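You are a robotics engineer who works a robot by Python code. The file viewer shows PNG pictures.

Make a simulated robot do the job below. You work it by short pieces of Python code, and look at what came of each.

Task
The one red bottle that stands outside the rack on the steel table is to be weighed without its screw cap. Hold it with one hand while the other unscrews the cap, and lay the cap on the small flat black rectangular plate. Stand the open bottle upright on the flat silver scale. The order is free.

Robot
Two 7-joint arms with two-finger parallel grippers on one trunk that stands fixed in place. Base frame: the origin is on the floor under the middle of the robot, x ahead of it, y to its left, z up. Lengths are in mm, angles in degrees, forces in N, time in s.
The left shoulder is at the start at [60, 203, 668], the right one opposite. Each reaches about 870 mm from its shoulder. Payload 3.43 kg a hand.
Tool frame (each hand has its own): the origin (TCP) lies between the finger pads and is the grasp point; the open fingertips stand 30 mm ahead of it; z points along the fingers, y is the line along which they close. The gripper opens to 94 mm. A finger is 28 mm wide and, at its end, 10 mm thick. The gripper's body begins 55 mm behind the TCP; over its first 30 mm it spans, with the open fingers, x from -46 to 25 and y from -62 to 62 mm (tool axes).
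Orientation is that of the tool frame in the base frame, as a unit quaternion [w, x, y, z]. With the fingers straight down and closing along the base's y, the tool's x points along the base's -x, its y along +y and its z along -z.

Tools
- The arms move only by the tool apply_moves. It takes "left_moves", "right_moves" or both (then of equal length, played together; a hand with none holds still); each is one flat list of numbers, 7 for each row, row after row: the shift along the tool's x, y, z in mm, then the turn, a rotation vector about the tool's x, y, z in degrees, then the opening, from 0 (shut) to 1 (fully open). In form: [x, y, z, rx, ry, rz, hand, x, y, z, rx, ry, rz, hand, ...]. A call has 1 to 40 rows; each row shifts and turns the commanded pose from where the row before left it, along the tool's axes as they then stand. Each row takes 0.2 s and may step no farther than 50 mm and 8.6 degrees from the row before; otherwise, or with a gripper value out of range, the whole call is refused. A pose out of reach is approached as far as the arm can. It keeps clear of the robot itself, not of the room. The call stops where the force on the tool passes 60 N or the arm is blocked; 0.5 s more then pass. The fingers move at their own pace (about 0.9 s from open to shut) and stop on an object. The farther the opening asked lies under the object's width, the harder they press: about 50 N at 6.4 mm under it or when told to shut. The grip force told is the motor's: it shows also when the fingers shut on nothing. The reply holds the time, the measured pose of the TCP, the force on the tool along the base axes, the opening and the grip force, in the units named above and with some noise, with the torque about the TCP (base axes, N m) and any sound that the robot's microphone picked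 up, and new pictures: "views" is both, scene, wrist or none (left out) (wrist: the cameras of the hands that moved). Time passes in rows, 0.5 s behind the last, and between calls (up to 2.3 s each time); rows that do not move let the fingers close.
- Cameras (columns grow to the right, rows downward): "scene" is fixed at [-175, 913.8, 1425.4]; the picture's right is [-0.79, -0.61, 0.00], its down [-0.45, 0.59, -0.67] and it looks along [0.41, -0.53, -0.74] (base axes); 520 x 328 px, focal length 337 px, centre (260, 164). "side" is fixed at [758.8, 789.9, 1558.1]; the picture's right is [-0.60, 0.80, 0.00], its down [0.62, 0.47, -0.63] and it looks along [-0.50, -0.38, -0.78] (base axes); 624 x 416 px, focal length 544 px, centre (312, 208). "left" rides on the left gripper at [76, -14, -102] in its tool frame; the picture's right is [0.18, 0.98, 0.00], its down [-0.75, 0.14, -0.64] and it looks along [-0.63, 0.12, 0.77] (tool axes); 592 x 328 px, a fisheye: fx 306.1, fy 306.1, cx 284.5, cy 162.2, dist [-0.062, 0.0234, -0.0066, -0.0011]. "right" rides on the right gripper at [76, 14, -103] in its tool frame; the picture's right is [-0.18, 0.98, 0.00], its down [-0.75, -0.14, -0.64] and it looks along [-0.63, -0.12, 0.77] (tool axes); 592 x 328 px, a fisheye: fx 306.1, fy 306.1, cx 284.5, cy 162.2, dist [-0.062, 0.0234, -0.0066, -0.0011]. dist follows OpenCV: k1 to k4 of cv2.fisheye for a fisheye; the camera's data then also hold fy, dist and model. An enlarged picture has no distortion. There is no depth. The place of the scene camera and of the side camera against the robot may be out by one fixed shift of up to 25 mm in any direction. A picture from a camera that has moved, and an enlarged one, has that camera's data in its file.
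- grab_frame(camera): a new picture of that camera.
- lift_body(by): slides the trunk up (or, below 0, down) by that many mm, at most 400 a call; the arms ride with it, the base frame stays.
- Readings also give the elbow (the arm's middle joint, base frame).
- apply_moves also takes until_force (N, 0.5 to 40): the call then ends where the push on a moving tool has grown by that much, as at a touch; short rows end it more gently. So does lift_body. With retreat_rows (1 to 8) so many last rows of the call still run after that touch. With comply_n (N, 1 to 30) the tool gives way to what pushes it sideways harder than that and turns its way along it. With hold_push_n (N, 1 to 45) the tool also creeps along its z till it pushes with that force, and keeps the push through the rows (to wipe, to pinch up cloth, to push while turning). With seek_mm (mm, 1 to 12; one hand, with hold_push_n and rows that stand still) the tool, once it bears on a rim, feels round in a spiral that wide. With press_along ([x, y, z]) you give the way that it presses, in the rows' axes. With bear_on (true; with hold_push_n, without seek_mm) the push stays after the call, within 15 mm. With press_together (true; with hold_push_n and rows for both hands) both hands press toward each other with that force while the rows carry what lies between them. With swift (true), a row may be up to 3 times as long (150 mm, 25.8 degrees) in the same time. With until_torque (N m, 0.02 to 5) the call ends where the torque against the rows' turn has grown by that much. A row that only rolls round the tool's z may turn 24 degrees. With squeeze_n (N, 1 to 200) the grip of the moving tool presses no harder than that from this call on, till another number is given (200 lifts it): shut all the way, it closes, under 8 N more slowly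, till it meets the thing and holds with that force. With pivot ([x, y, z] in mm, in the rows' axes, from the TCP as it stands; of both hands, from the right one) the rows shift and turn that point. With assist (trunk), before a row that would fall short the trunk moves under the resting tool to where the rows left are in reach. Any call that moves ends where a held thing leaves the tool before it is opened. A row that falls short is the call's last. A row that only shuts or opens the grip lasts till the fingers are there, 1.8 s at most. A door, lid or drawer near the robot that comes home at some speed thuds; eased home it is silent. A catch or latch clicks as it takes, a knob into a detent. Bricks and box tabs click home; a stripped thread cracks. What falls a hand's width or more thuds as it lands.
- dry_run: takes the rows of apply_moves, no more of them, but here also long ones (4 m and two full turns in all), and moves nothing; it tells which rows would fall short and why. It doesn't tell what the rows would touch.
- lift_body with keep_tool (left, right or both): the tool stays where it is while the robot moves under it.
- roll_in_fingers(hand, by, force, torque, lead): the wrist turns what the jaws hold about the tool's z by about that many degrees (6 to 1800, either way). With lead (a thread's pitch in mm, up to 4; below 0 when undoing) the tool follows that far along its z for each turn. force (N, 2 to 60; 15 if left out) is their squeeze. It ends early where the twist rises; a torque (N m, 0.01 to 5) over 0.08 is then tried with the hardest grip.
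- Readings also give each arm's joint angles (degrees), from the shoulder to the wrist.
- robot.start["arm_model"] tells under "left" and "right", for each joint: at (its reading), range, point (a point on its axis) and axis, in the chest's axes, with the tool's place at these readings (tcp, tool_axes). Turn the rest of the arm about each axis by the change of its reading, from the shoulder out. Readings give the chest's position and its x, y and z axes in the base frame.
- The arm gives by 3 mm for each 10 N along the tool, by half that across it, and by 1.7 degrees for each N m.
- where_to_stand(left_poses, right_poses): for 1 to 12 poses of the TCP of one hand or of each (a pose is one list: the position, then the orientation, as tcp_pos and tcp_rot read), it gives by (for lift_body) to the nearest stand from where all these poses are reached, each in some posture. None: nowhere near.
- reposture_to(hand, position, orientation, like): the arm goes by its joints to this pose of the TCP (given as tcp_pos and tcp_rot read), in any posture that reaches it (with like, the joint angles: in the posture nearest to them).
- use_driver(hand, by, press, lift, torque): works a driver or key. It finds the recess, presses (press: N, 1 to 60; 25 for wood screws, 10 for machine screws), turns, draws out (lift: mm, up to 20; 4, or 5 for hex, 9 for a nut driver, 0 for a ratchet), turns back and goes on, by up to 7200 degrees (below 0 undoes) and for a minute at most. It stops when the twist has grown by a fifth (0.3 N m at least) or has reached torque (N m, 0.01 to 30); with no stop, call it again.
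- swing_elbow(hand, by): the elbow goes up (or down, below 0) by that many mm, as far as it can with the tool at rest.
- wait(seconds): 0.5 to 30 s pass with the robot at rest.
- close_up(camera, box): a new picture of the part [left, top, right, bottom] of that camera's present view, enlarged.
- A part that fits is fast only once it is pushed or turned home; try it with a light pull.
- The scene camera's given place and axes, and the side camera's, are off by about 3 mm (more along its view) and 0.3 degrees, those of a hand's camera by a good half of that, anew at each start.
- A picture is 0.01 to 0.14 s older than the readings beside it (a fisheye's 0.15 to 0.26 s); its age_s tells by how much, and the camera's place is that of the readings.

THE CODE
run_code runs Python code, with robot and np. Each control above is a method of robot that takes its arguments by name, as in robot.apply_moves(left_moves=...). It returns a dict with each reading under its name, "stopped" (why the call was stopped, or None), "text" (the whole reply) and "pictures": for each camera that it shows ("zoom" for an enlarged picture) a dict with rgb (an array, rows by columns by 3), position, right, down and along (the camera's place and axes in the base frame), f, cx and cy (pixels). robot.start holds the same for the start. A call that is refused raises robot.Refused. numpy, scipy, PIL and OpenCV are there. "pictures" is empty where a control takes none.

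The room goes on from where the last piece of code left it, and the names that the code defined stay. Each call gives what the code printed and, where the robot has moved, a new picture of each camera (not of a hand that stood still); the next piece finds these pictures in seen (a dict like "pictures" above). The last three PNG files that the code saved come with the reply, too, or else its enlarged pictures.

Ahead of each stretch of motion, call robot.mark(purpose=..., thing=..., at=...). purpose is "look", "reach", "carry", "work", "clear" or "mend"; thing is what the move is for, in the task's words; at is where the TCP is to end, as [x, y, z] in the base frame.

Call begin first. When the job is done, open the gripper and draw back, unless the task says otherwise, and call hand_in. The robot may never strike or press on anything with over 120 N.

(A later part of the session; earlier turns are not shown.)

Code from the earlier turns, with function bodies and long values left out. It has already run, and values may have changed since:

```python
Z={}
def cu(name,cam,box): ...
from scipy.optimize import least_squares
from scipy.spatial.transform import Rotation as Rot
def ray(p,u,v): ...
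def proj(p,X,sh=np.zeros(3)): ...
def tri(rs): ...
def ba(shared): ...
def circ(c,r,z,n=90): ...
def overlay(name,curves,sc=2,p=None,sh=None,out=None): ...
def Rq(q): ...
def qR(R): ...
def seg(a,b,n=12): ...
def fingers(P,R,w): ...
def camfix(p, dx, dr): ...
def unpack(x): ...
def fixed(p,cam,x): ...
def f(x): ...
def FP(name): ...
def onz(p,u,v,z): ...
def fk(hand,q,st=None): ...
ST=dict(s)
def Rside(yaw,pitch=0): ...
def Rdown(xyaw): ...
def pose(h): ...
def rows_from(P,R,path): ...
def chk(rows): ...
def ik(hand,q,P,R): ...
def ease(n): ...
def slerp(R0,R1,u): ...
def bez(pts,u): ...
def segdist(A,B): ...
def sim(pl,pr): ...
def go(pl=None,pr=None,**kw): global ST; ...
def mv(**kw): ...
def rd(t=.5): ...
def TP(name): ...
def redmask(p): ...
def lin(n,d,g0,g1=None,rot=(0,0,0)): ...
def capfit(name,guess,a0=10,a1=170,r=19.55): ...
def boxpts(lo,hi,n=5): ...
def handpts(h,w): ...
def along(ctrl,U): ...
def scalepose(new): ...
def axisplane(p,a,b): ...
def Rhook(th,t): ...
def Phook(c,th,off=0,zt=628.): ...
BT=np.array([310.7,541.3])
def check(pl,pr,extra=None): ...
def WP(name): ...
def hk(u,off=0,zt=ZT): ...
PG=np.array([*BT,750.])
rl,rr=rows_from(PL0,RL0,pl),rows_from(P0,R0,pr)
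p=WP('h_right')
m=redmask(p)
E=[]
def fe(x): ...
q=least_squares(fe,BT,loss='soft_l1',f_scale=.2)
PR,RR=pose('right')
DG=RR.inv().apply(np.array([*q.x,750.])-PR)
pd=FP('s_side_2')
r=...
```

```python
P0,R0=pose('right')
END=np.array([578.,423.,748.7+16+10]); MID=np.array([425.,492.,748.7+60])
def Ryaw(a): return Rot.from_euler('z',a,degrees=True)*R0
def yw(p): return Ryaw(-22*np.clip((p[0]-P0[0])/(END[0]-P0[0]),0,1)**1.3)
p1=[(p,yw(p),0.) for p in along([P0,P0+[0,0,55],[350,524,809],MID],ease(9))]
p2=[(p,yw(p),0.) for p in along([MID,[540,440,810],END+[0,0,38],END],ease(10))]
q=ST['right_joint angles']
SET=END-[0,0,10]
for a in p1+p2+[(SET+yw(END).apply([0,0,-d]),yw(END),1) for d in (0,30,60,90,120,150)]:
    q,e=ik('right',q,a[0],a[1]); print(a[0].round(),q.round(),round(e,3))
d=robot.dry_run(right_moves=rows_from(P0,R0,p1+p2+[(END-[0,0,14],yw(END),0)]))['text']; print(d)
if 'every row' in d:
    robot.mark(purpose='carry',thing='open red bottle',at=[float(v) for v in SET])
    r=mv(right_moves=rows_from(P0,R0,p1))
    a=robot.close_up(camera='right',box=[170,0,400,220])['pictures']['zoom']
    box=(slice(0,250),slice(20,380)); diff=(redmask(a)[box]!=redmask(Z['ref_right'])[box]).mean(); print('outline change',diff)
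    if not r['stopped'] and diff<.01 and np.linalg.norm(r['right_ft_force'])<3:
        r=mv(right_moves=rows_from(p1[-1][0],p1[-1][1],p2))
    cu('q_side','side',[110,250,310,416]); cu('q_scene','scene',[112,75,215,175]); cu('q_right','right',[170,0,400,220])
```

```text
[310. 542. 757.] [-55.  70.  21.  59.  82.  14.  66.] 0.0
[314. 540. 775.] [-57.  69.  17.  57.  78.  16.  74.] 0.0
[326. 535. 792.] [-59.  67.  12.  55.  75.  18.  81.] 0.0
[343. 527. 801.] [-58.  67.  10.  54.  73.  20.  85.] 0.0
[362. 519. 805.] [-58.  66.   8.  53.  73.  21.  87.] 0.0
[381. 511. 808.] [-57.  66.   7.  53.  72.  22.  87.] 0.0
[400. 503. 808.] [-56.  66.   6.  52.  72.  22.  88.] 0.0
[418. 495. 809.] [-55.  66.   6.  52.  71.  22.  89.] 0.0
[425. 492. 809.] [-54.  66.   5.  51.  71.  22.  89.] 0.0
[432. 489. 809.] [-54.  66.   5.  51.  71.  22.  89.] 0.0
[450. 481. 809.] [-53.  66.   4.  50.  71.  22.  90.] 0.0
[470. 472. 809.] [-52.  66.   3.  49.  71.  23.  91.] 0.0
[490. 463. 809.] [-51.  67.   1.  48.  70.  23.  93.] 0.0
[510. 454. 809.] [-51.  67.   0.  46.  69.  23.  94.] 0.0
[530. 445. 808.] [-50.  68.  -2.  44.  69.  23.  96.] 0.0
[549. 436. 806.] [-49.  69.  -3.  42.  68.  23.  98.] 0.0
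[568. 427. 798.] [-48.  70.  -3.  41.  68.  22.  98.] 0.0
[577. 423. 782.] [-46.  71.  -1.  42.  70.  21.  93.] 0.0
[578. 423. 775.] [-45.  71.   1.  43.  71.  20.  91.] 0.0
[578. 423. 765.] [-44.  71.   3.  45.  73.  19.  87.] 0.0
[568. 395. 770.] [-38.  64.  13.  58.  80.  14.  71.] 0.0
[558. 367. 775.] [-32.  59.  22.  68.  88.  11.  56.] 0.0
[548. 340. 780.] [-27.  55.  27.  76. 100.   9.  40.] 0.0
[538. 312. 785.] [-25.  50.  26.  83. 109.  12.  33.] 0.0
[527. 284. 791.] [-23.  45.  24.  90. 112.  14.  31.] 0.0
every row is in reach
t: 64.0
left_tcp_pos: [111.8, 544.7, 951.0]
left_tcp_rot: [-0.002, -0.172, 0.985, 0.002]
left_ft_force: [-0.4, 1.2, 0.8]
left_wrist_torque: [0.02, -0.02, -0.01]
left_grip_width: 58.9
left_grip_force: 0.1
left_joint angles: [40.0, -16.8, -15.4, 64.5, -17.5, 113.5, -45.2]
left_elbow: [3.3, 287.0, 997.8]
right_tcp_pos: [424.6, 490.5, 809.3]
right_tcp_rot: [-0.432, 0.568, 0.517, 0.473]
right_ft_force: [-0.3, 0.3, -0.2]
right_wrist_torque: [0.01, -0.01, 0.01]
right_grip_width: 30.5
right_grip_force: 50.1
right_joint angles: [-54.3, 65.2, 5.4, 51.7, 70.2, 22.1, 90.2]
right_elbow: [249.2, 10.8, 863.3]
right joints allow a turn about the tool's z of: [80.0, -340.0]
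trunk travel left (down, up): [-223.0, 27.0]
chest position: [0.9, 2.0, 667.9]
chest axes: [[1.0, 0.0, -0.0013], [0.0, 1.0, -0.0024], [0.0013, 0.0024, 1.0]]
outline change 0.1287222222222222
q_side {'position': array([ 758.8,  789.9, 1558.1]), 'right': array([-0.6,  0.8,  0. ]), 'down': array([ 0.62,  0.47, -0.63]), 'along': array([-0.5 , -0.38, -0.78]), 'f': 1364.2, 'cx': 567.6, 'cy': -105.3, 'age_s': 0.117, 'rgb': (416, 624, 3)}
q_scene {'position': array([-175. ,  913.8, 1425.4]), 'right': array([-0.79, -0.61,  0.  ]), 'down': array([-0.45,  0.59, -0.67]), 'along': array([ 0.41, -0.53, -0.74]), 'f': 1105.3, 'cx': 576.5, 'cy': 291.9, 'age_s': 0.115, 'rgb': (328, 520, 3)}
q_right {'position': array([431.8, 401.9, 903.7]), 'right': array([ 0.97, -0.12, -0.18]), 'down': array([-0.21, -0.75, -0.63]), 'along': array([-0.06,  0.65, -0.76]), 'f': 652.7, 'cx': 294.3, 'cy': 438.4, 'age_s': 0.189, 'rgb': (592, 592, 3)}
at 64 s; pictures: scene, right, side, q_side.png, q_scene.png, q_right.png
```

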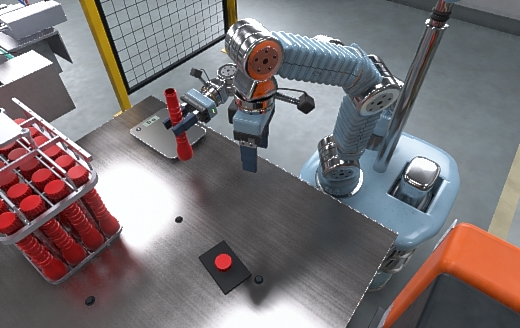

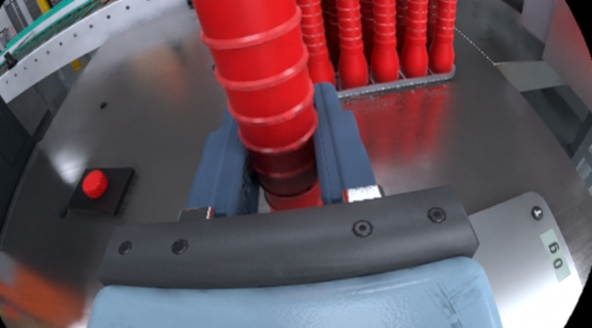

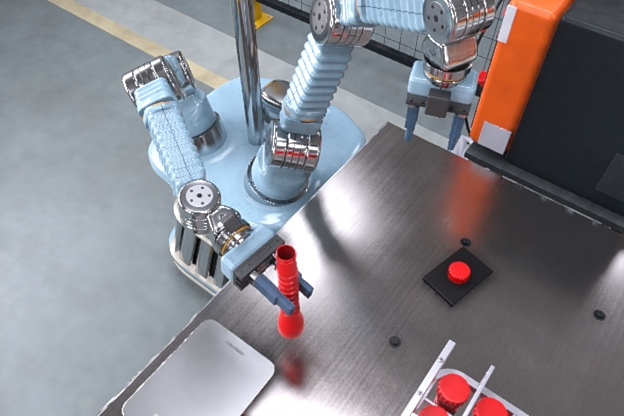

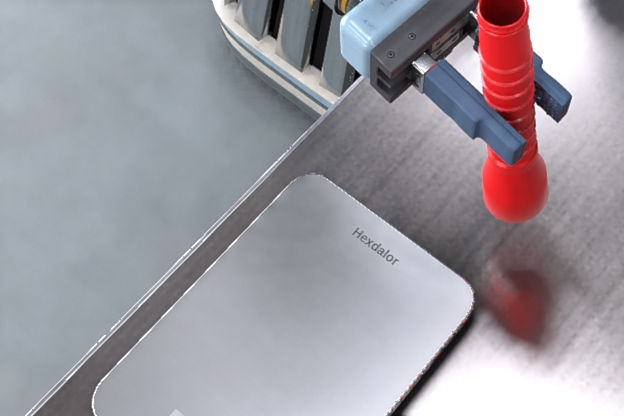

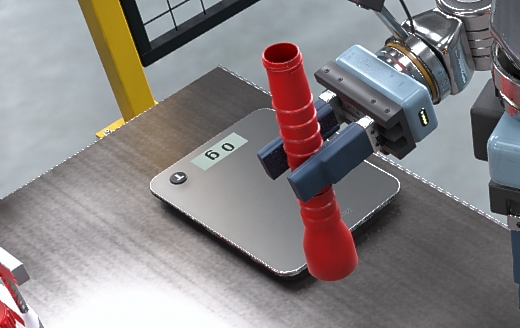

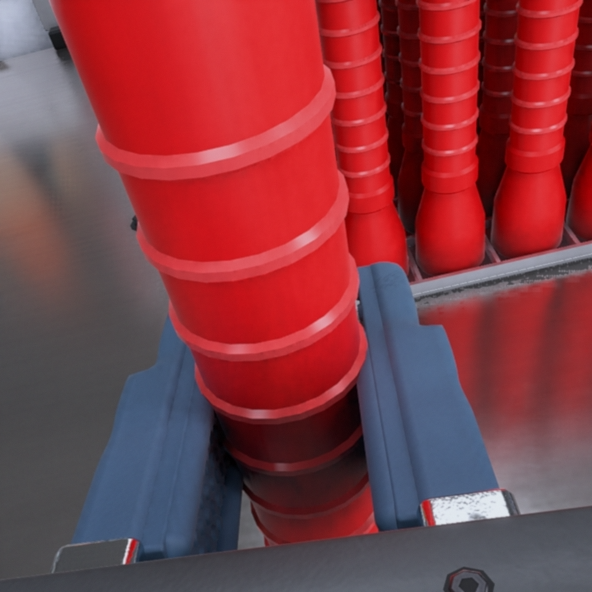

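```python
r=mv(right_moves=rows_from(p1[-1][0],p1[-1][1],p2))
cu('q_side','side',[110,240,310,416]); cu('q_scene','scene',[112,65,215,170]); cu('q_right','right',[170,0,400,220]);
```

```text
t: 66.3
left_tcp_pos: [111.7, 544.7, 951.0]
left_tcp_rot: [-0.002, -0.172, 0.985, 0.002]
left_ft_force: [-0.9, -0.7, 0.3]
left_wrist_torque: [0.0, 0.01, -0.03]
left_grip_width: 58.9
left_grip_force: 0.1
left_joint angles: [40.0, -16.8, -15.5, 64.5, -17.5, 113.5, -45.2]
left_elbow: [4.0, 285.7, 1001.6]
right_tcp_pos: [578.9, 421.3, 775.7]
right_tcp_rot: [-0.367, 0.627, 0.439, 0.528]
right_ft_force: [0.9, -0.1, -0.2]
right_wrist_torque: [0.02, 0.02, 0.03]
right_grip_width: 30.5
right_grip_force: 50.4
right_joint angles: [-44.7, 70.1, 2.5, 43.8, 69.2, 19.1, 91.1]
right_elbow: [297.6, -5.7, 829.5]
right joints allow a turn about the tool's z of: [80.0, -340.0]
trunk travel left (down, up): [-223.0, 27.0]
chest position: [1.1, 1.9, 667.9]
chest axes: [[1.0, 0.0, -0.0016], [0.0, 1.0, -0.0022], [0.0016, 0.0022, 1.0]]
q_side {'position': array([ 758.8,  789.9, 1558.1]), 'right': array([-0.6,  0.8,  0. ]), 'down': array([ 0.62,  0.47, -0.63]), 'along': array([-0.5 , -0.38, -0.78]), 'f': 1286.7, 'cx': 553.1, 'cy': -75.6, 'age_s': 0.127, 'rgb': (416, 624, 3)}
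q_scene {'position': array([-175. ,  913.8, 1425.4]), 'right': array([-0.79, -0.61,  0.  ]), 'down': array([-0.45,  0.59, -0.67]), 'along': array([ 0.41, -0.53, -0.74]), 'f': 1052.7, 'cx': 561.4, 'cy': 309.3, 'age_s': 0.125, 'rgb': (328, 520, 3)}
q_right {'position': array([562.2, 333.9, 868.2]), 'right': array([ 0.91, -0.37, -0.18]), 'down': array([-0.39, -0.67, -0.63]), 'along': array([ 0.11,  0.65, -0.75]), 'f': 652.7, 'cx': 294.3, 'cy': 438.4, 'age_s': 0.199, 'rgb': (592, 592, 3)}
at 66 s; pictures: scene, right, side, q_side.png, q_scene.png, q_right.png
```

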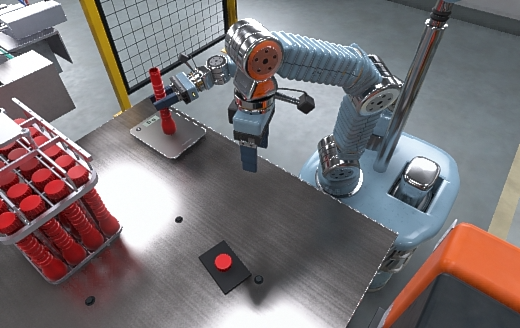

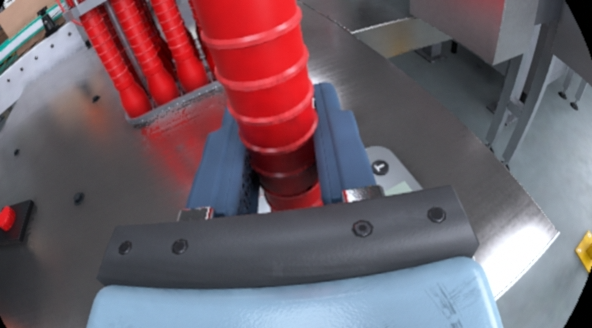

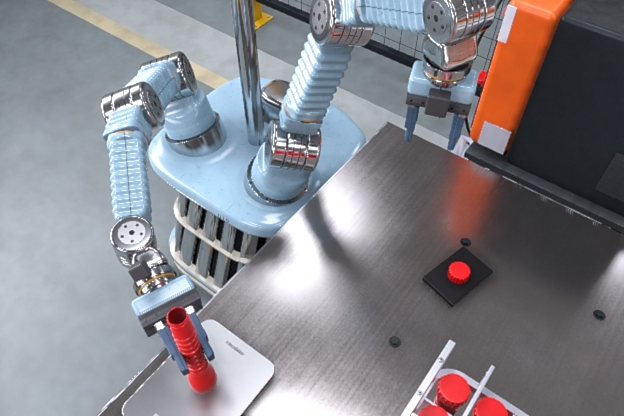

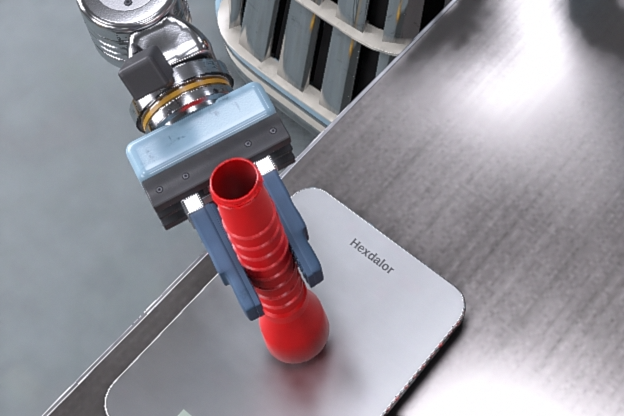

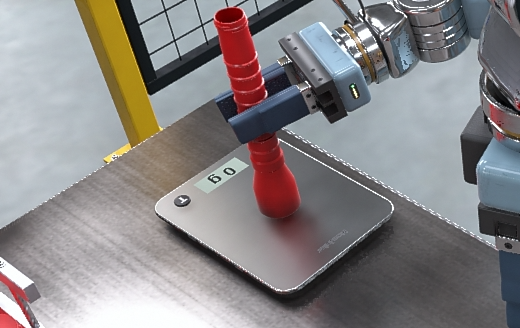

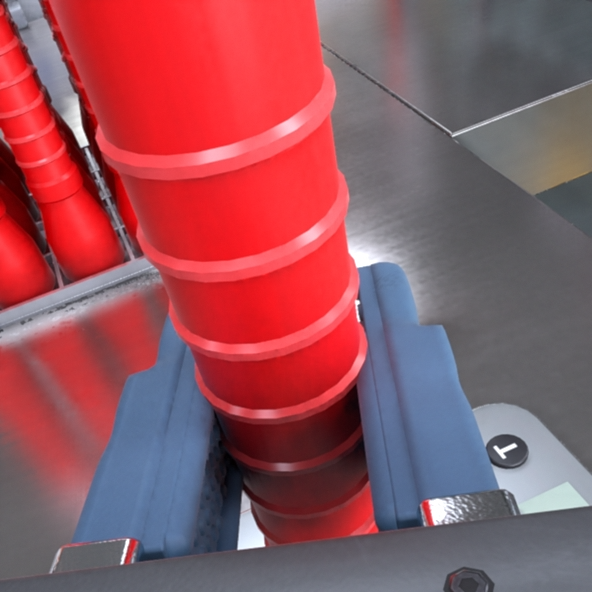

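```python
ps=FP('q_scene'); pd=FP('q_side')
top,e=tri([ray(ps,229,15.5),ray(pd,234,179)])
n1=axisplane(ps,(229,15.5),(277,195)); n2=axisplane(pd,(234,179),(295,329))
ax=np.cross(n1,n2); ax/=np.linalg.norm(ax); ax*=np.sign(ax[2]); tilt=np.degrees(np.arccos(ax[2])); print(top,e,'axis',ax.round(3).tolist(),tilt,'foot',top-231*ax)
dn=pose('right')[1].inv().apply([0,0,-1.])
if tilt<1.5:
    robot.mark(purpose='carry',thing='open red bottle',at=[578.,423.,764.])
    rows=[]
    for dz in (3,3,2,1.5,1,1,1,1,1,1,1,1,1): rows+=[float(v) for v in dn*dz]+[0,0,0,0.0]
    r=mv(right_moves=rows,until_force=2.5)
    cu('q_side','side',[165,345,245,416]); cu('q_scene','scene',[125,100,210,165])
```

```text
[578.71 423.05 880.56] [np.float64(0.1), np.float64(0.1)] axis [0.0, 0.001, 1.0] 0.05245741441825848 foot [578.7  422.84 649.56]
t: 68.0
left_tcp_pos: [111.8, 544.7, 950.9]
left_tcp_rot: [-0.002, -0.172, 0.985, 0.002]
left_ft_force: [-0.1, 0.5, 0.3]
left_wrist_torque: [-0.01, -0.01, 0.0]
left_grip_width: 58.9
left_grip_force: 0.0
left_joint angles: [40.0, -16.8, -15.5, 64.5, -17.5, 113.5, -45.2]
left_elbow: [4.0, 285.7, 1001.6]
right_tcp_pos: [577.3, 423.7, 767.5]
right_tcp_rot: [-0.368, 0.627, 0.44, 0.527]
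right_ft_force: [1.2, 0.4, 0.0]
right_wrist_torque: [-0.01, -0.01, -0.02]
right_grip_width: 30.5
right_grip_force: 50.1
right_joint angles: [-44.0, 70.5, 4.2, 44.6, 70.0, 18.2, 88.6]
right_elbow: [298.0, -8.8, 824.7]
right joints allow a turn about the tool's z of: [80.0, -340.0]
trunk travel left (down, up): [-224.0, 26.0]
chest position: [1.1, 1.9, 667.8]
chest axes: [[1.0, 0.0, -0.0016], [0.0, 1.0, -0.0022], [0.0016, 0.0022, 1.0]]
stopped in row 6 (right hand): the force on the tool changed by as much as was asked; the commanded pose now lies on the row's line, as far along as the tool got
q_side {'position': array([ 758.8,  789.9, 1558.1]), 'right': array([-0.6,  0.8,  0. ]), 'down': array([ 0.62,  0.47, -0.63]), 'along': array([-0.5 , -0.38, -0.78]), 'f': 3189.6, 'cx': 938.9, 'cy': -802.7, 'age_s': 0.062, 'rgb': (416, 624, 3)}
q_scene {'position': array([-175. ,  913.8, 1425.4]), 'right': array([-0.79, -0.61,  0.  ]), 'down': array([-0.45,  0.59, -0.67]), 'along': array([ 0.41, -0.53, -0.74]), 'f': 1700.4, 'cx': 726.8, 'cy': 323.0, 'age_s': 0.127, 'rgb': (328, 520, 3)}
at 68 s; pictures: scene, right, side, q_side.png, q_scene.png
```

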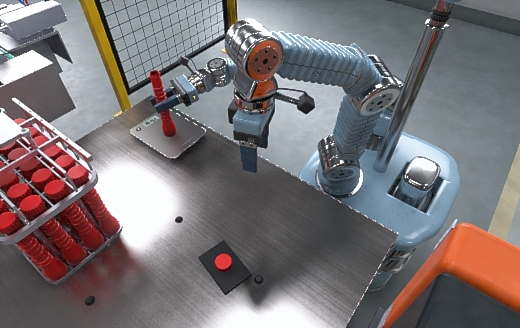

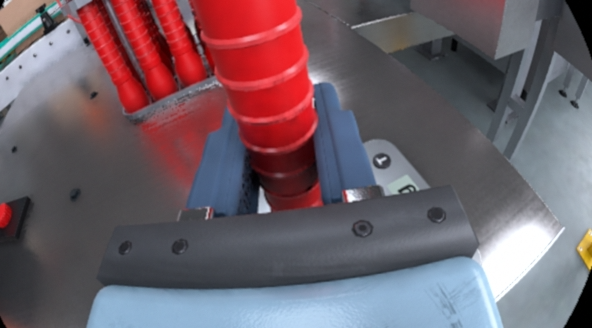

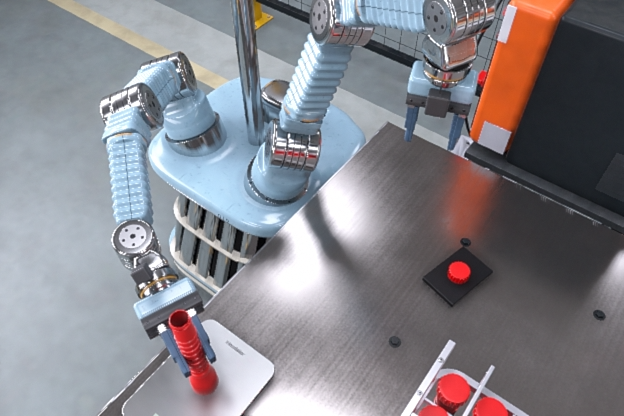

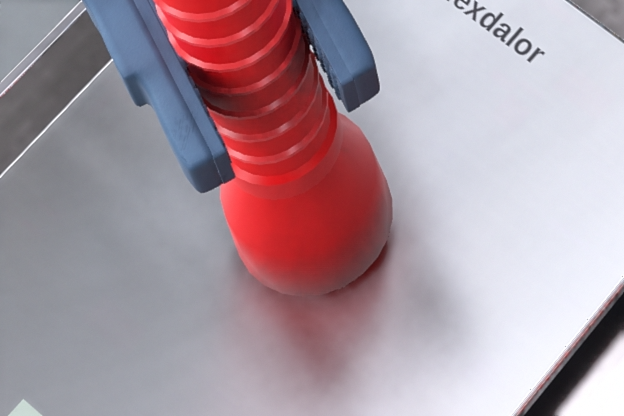

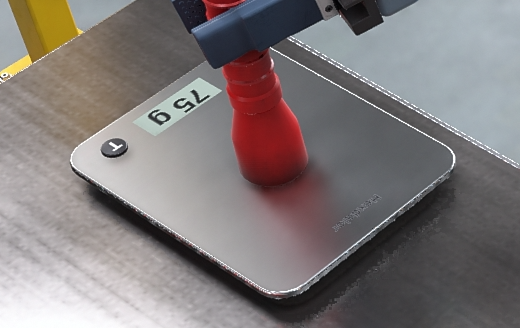

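```python
rr=lin(9,[25,0,-170],1.0)
d=robot.dry_run(right_moves=rr)['text']; print(d)
if 'every row' in d:
    P0,R0=pose('right')
    robot.mark(purpose='clear',thing='open red bottle',at=[float(v) for v in P0+R0.apply([25,0,-170])])
    r=mv(right_moves=[0,0,0,0,0,0,1.0]+rr)
    cu('z_scene','scene',[112,60,215,170]); cu('z_side','side',[405,230,505,320]); cu('z_right','right',[170,0,420,220])
```

```text
every row is in reach
t: 71.1
left_tcp_pos: [111.8, 544.7, 951.0]
left_tcp_rot: [-0.002, -0.172, 0.985, 0.002]
left_ft_force: [-0.5, 0.7, -0.4]
left_wrist_torque: [0.02, -0.01, 0.01]
left_grip_width: 58.9
left_grip_force: 0.0
left_joint angles: [40.0, -16.6, -15.6, 64.5, -17.4, 113.5, -45.3]
left_elbow: [4.0, 285.7, 1001.6]
right_tcp_pos: [522.3, 269.0, 821.4]
right_tcp_rot: [-0.367, 0.628, 0.44, 0.526]
right_ft_force: [-0.4, 0.1, 0.3]
right_wrist_torque: [0.0, 0.0, 0.01]
right_grip_width: 93.5
right_grip_force: 0.1
right_joint angles: [-18.8, 41.7, 31.6, 90.3, 101.6, 9.6, 40.7]
right_elbow: [289.6, -189.0, 923.8]
right joints allow a turn about the tool's z of: [200.0, -230.0]
trunk travel left (down, up): [-224.0, 26.0]
chest position: [1.0, 1.4, 667.8]
chest axes: [[1.0, 0.0, -0.0015], [0.0, 1.0, -0.0015], [0.0015, 0.0015, 1.0]]
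z_scene {'position': array([-175. ,  913.8, 1425.4]), 'right': array([-0.79, -0.61,  0.  ]), 'down': array([-0.45,  0.59, -0.67]), 'along': array([ 0.41, -0.53, -0.74]), 'f': 1004.8, 'cx': 547.7, 'cy': 310.1, 'age_s': 0.101, 'rgb': (328, 520, 3)}
z_side {'position': array([ 758.8,  789.9, 1558.1]), 'right': array([-0.6,  0.8,  0. ]), 'down': array([ 0.62,  0.47, -0.63]), 'along': array([-0.5 , -0.38, -0.78]), 'f': 2516.3, 'cx': -349.0, 'cy': -101.7, 'age_s': 0.103, 'rgb': (416, 624, 3)}
z_right {'position': array([505.2, 180.9, 914.3]), 'right': array([ 0.91, -0.37, -0.18]), 'down': array([-0.4 , -0.67, -0.63]), 'along': array([ 0.11,  0.64, -0.76]), 'f': 591.3, 'cx': 266.6, 'cy': 428.8, 'age_s': 0.175, 'rgb': (592, 592, 3)}
at 71 s; pictures: scene, right, side, z_scene.png, z_side.png, z_right.png
```

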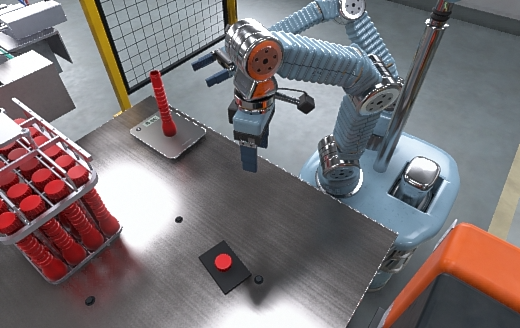

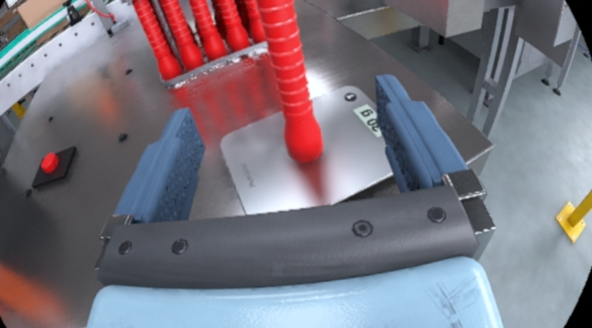

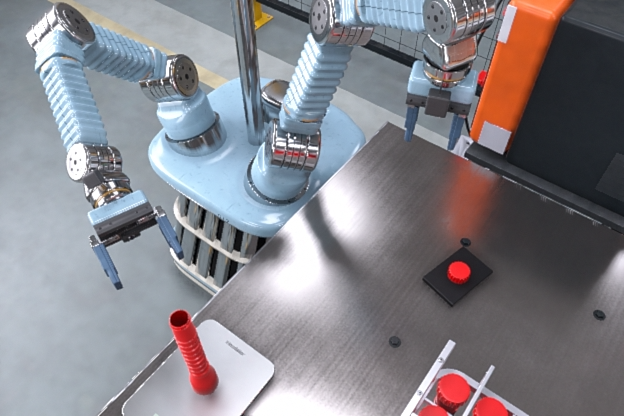

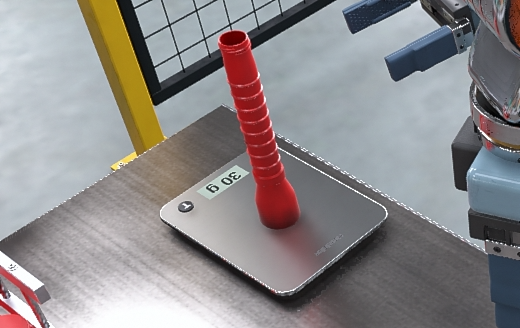

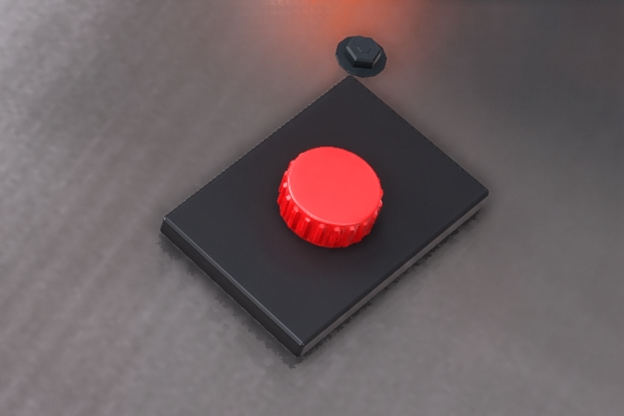

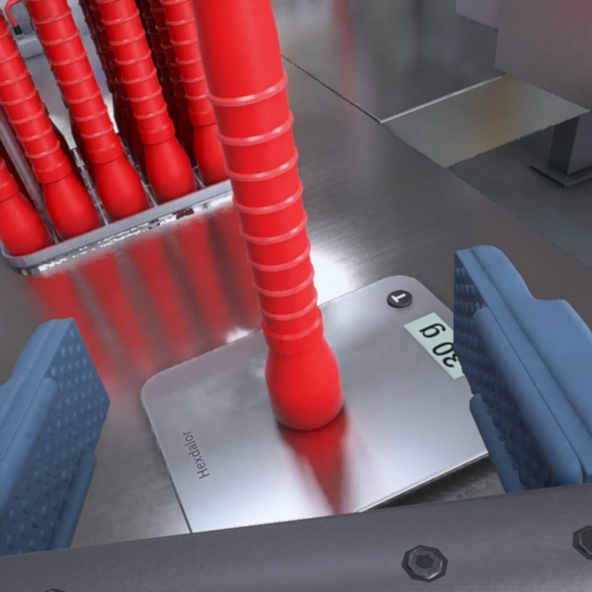

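Request:
hand_in()

```text
Handed in.
```

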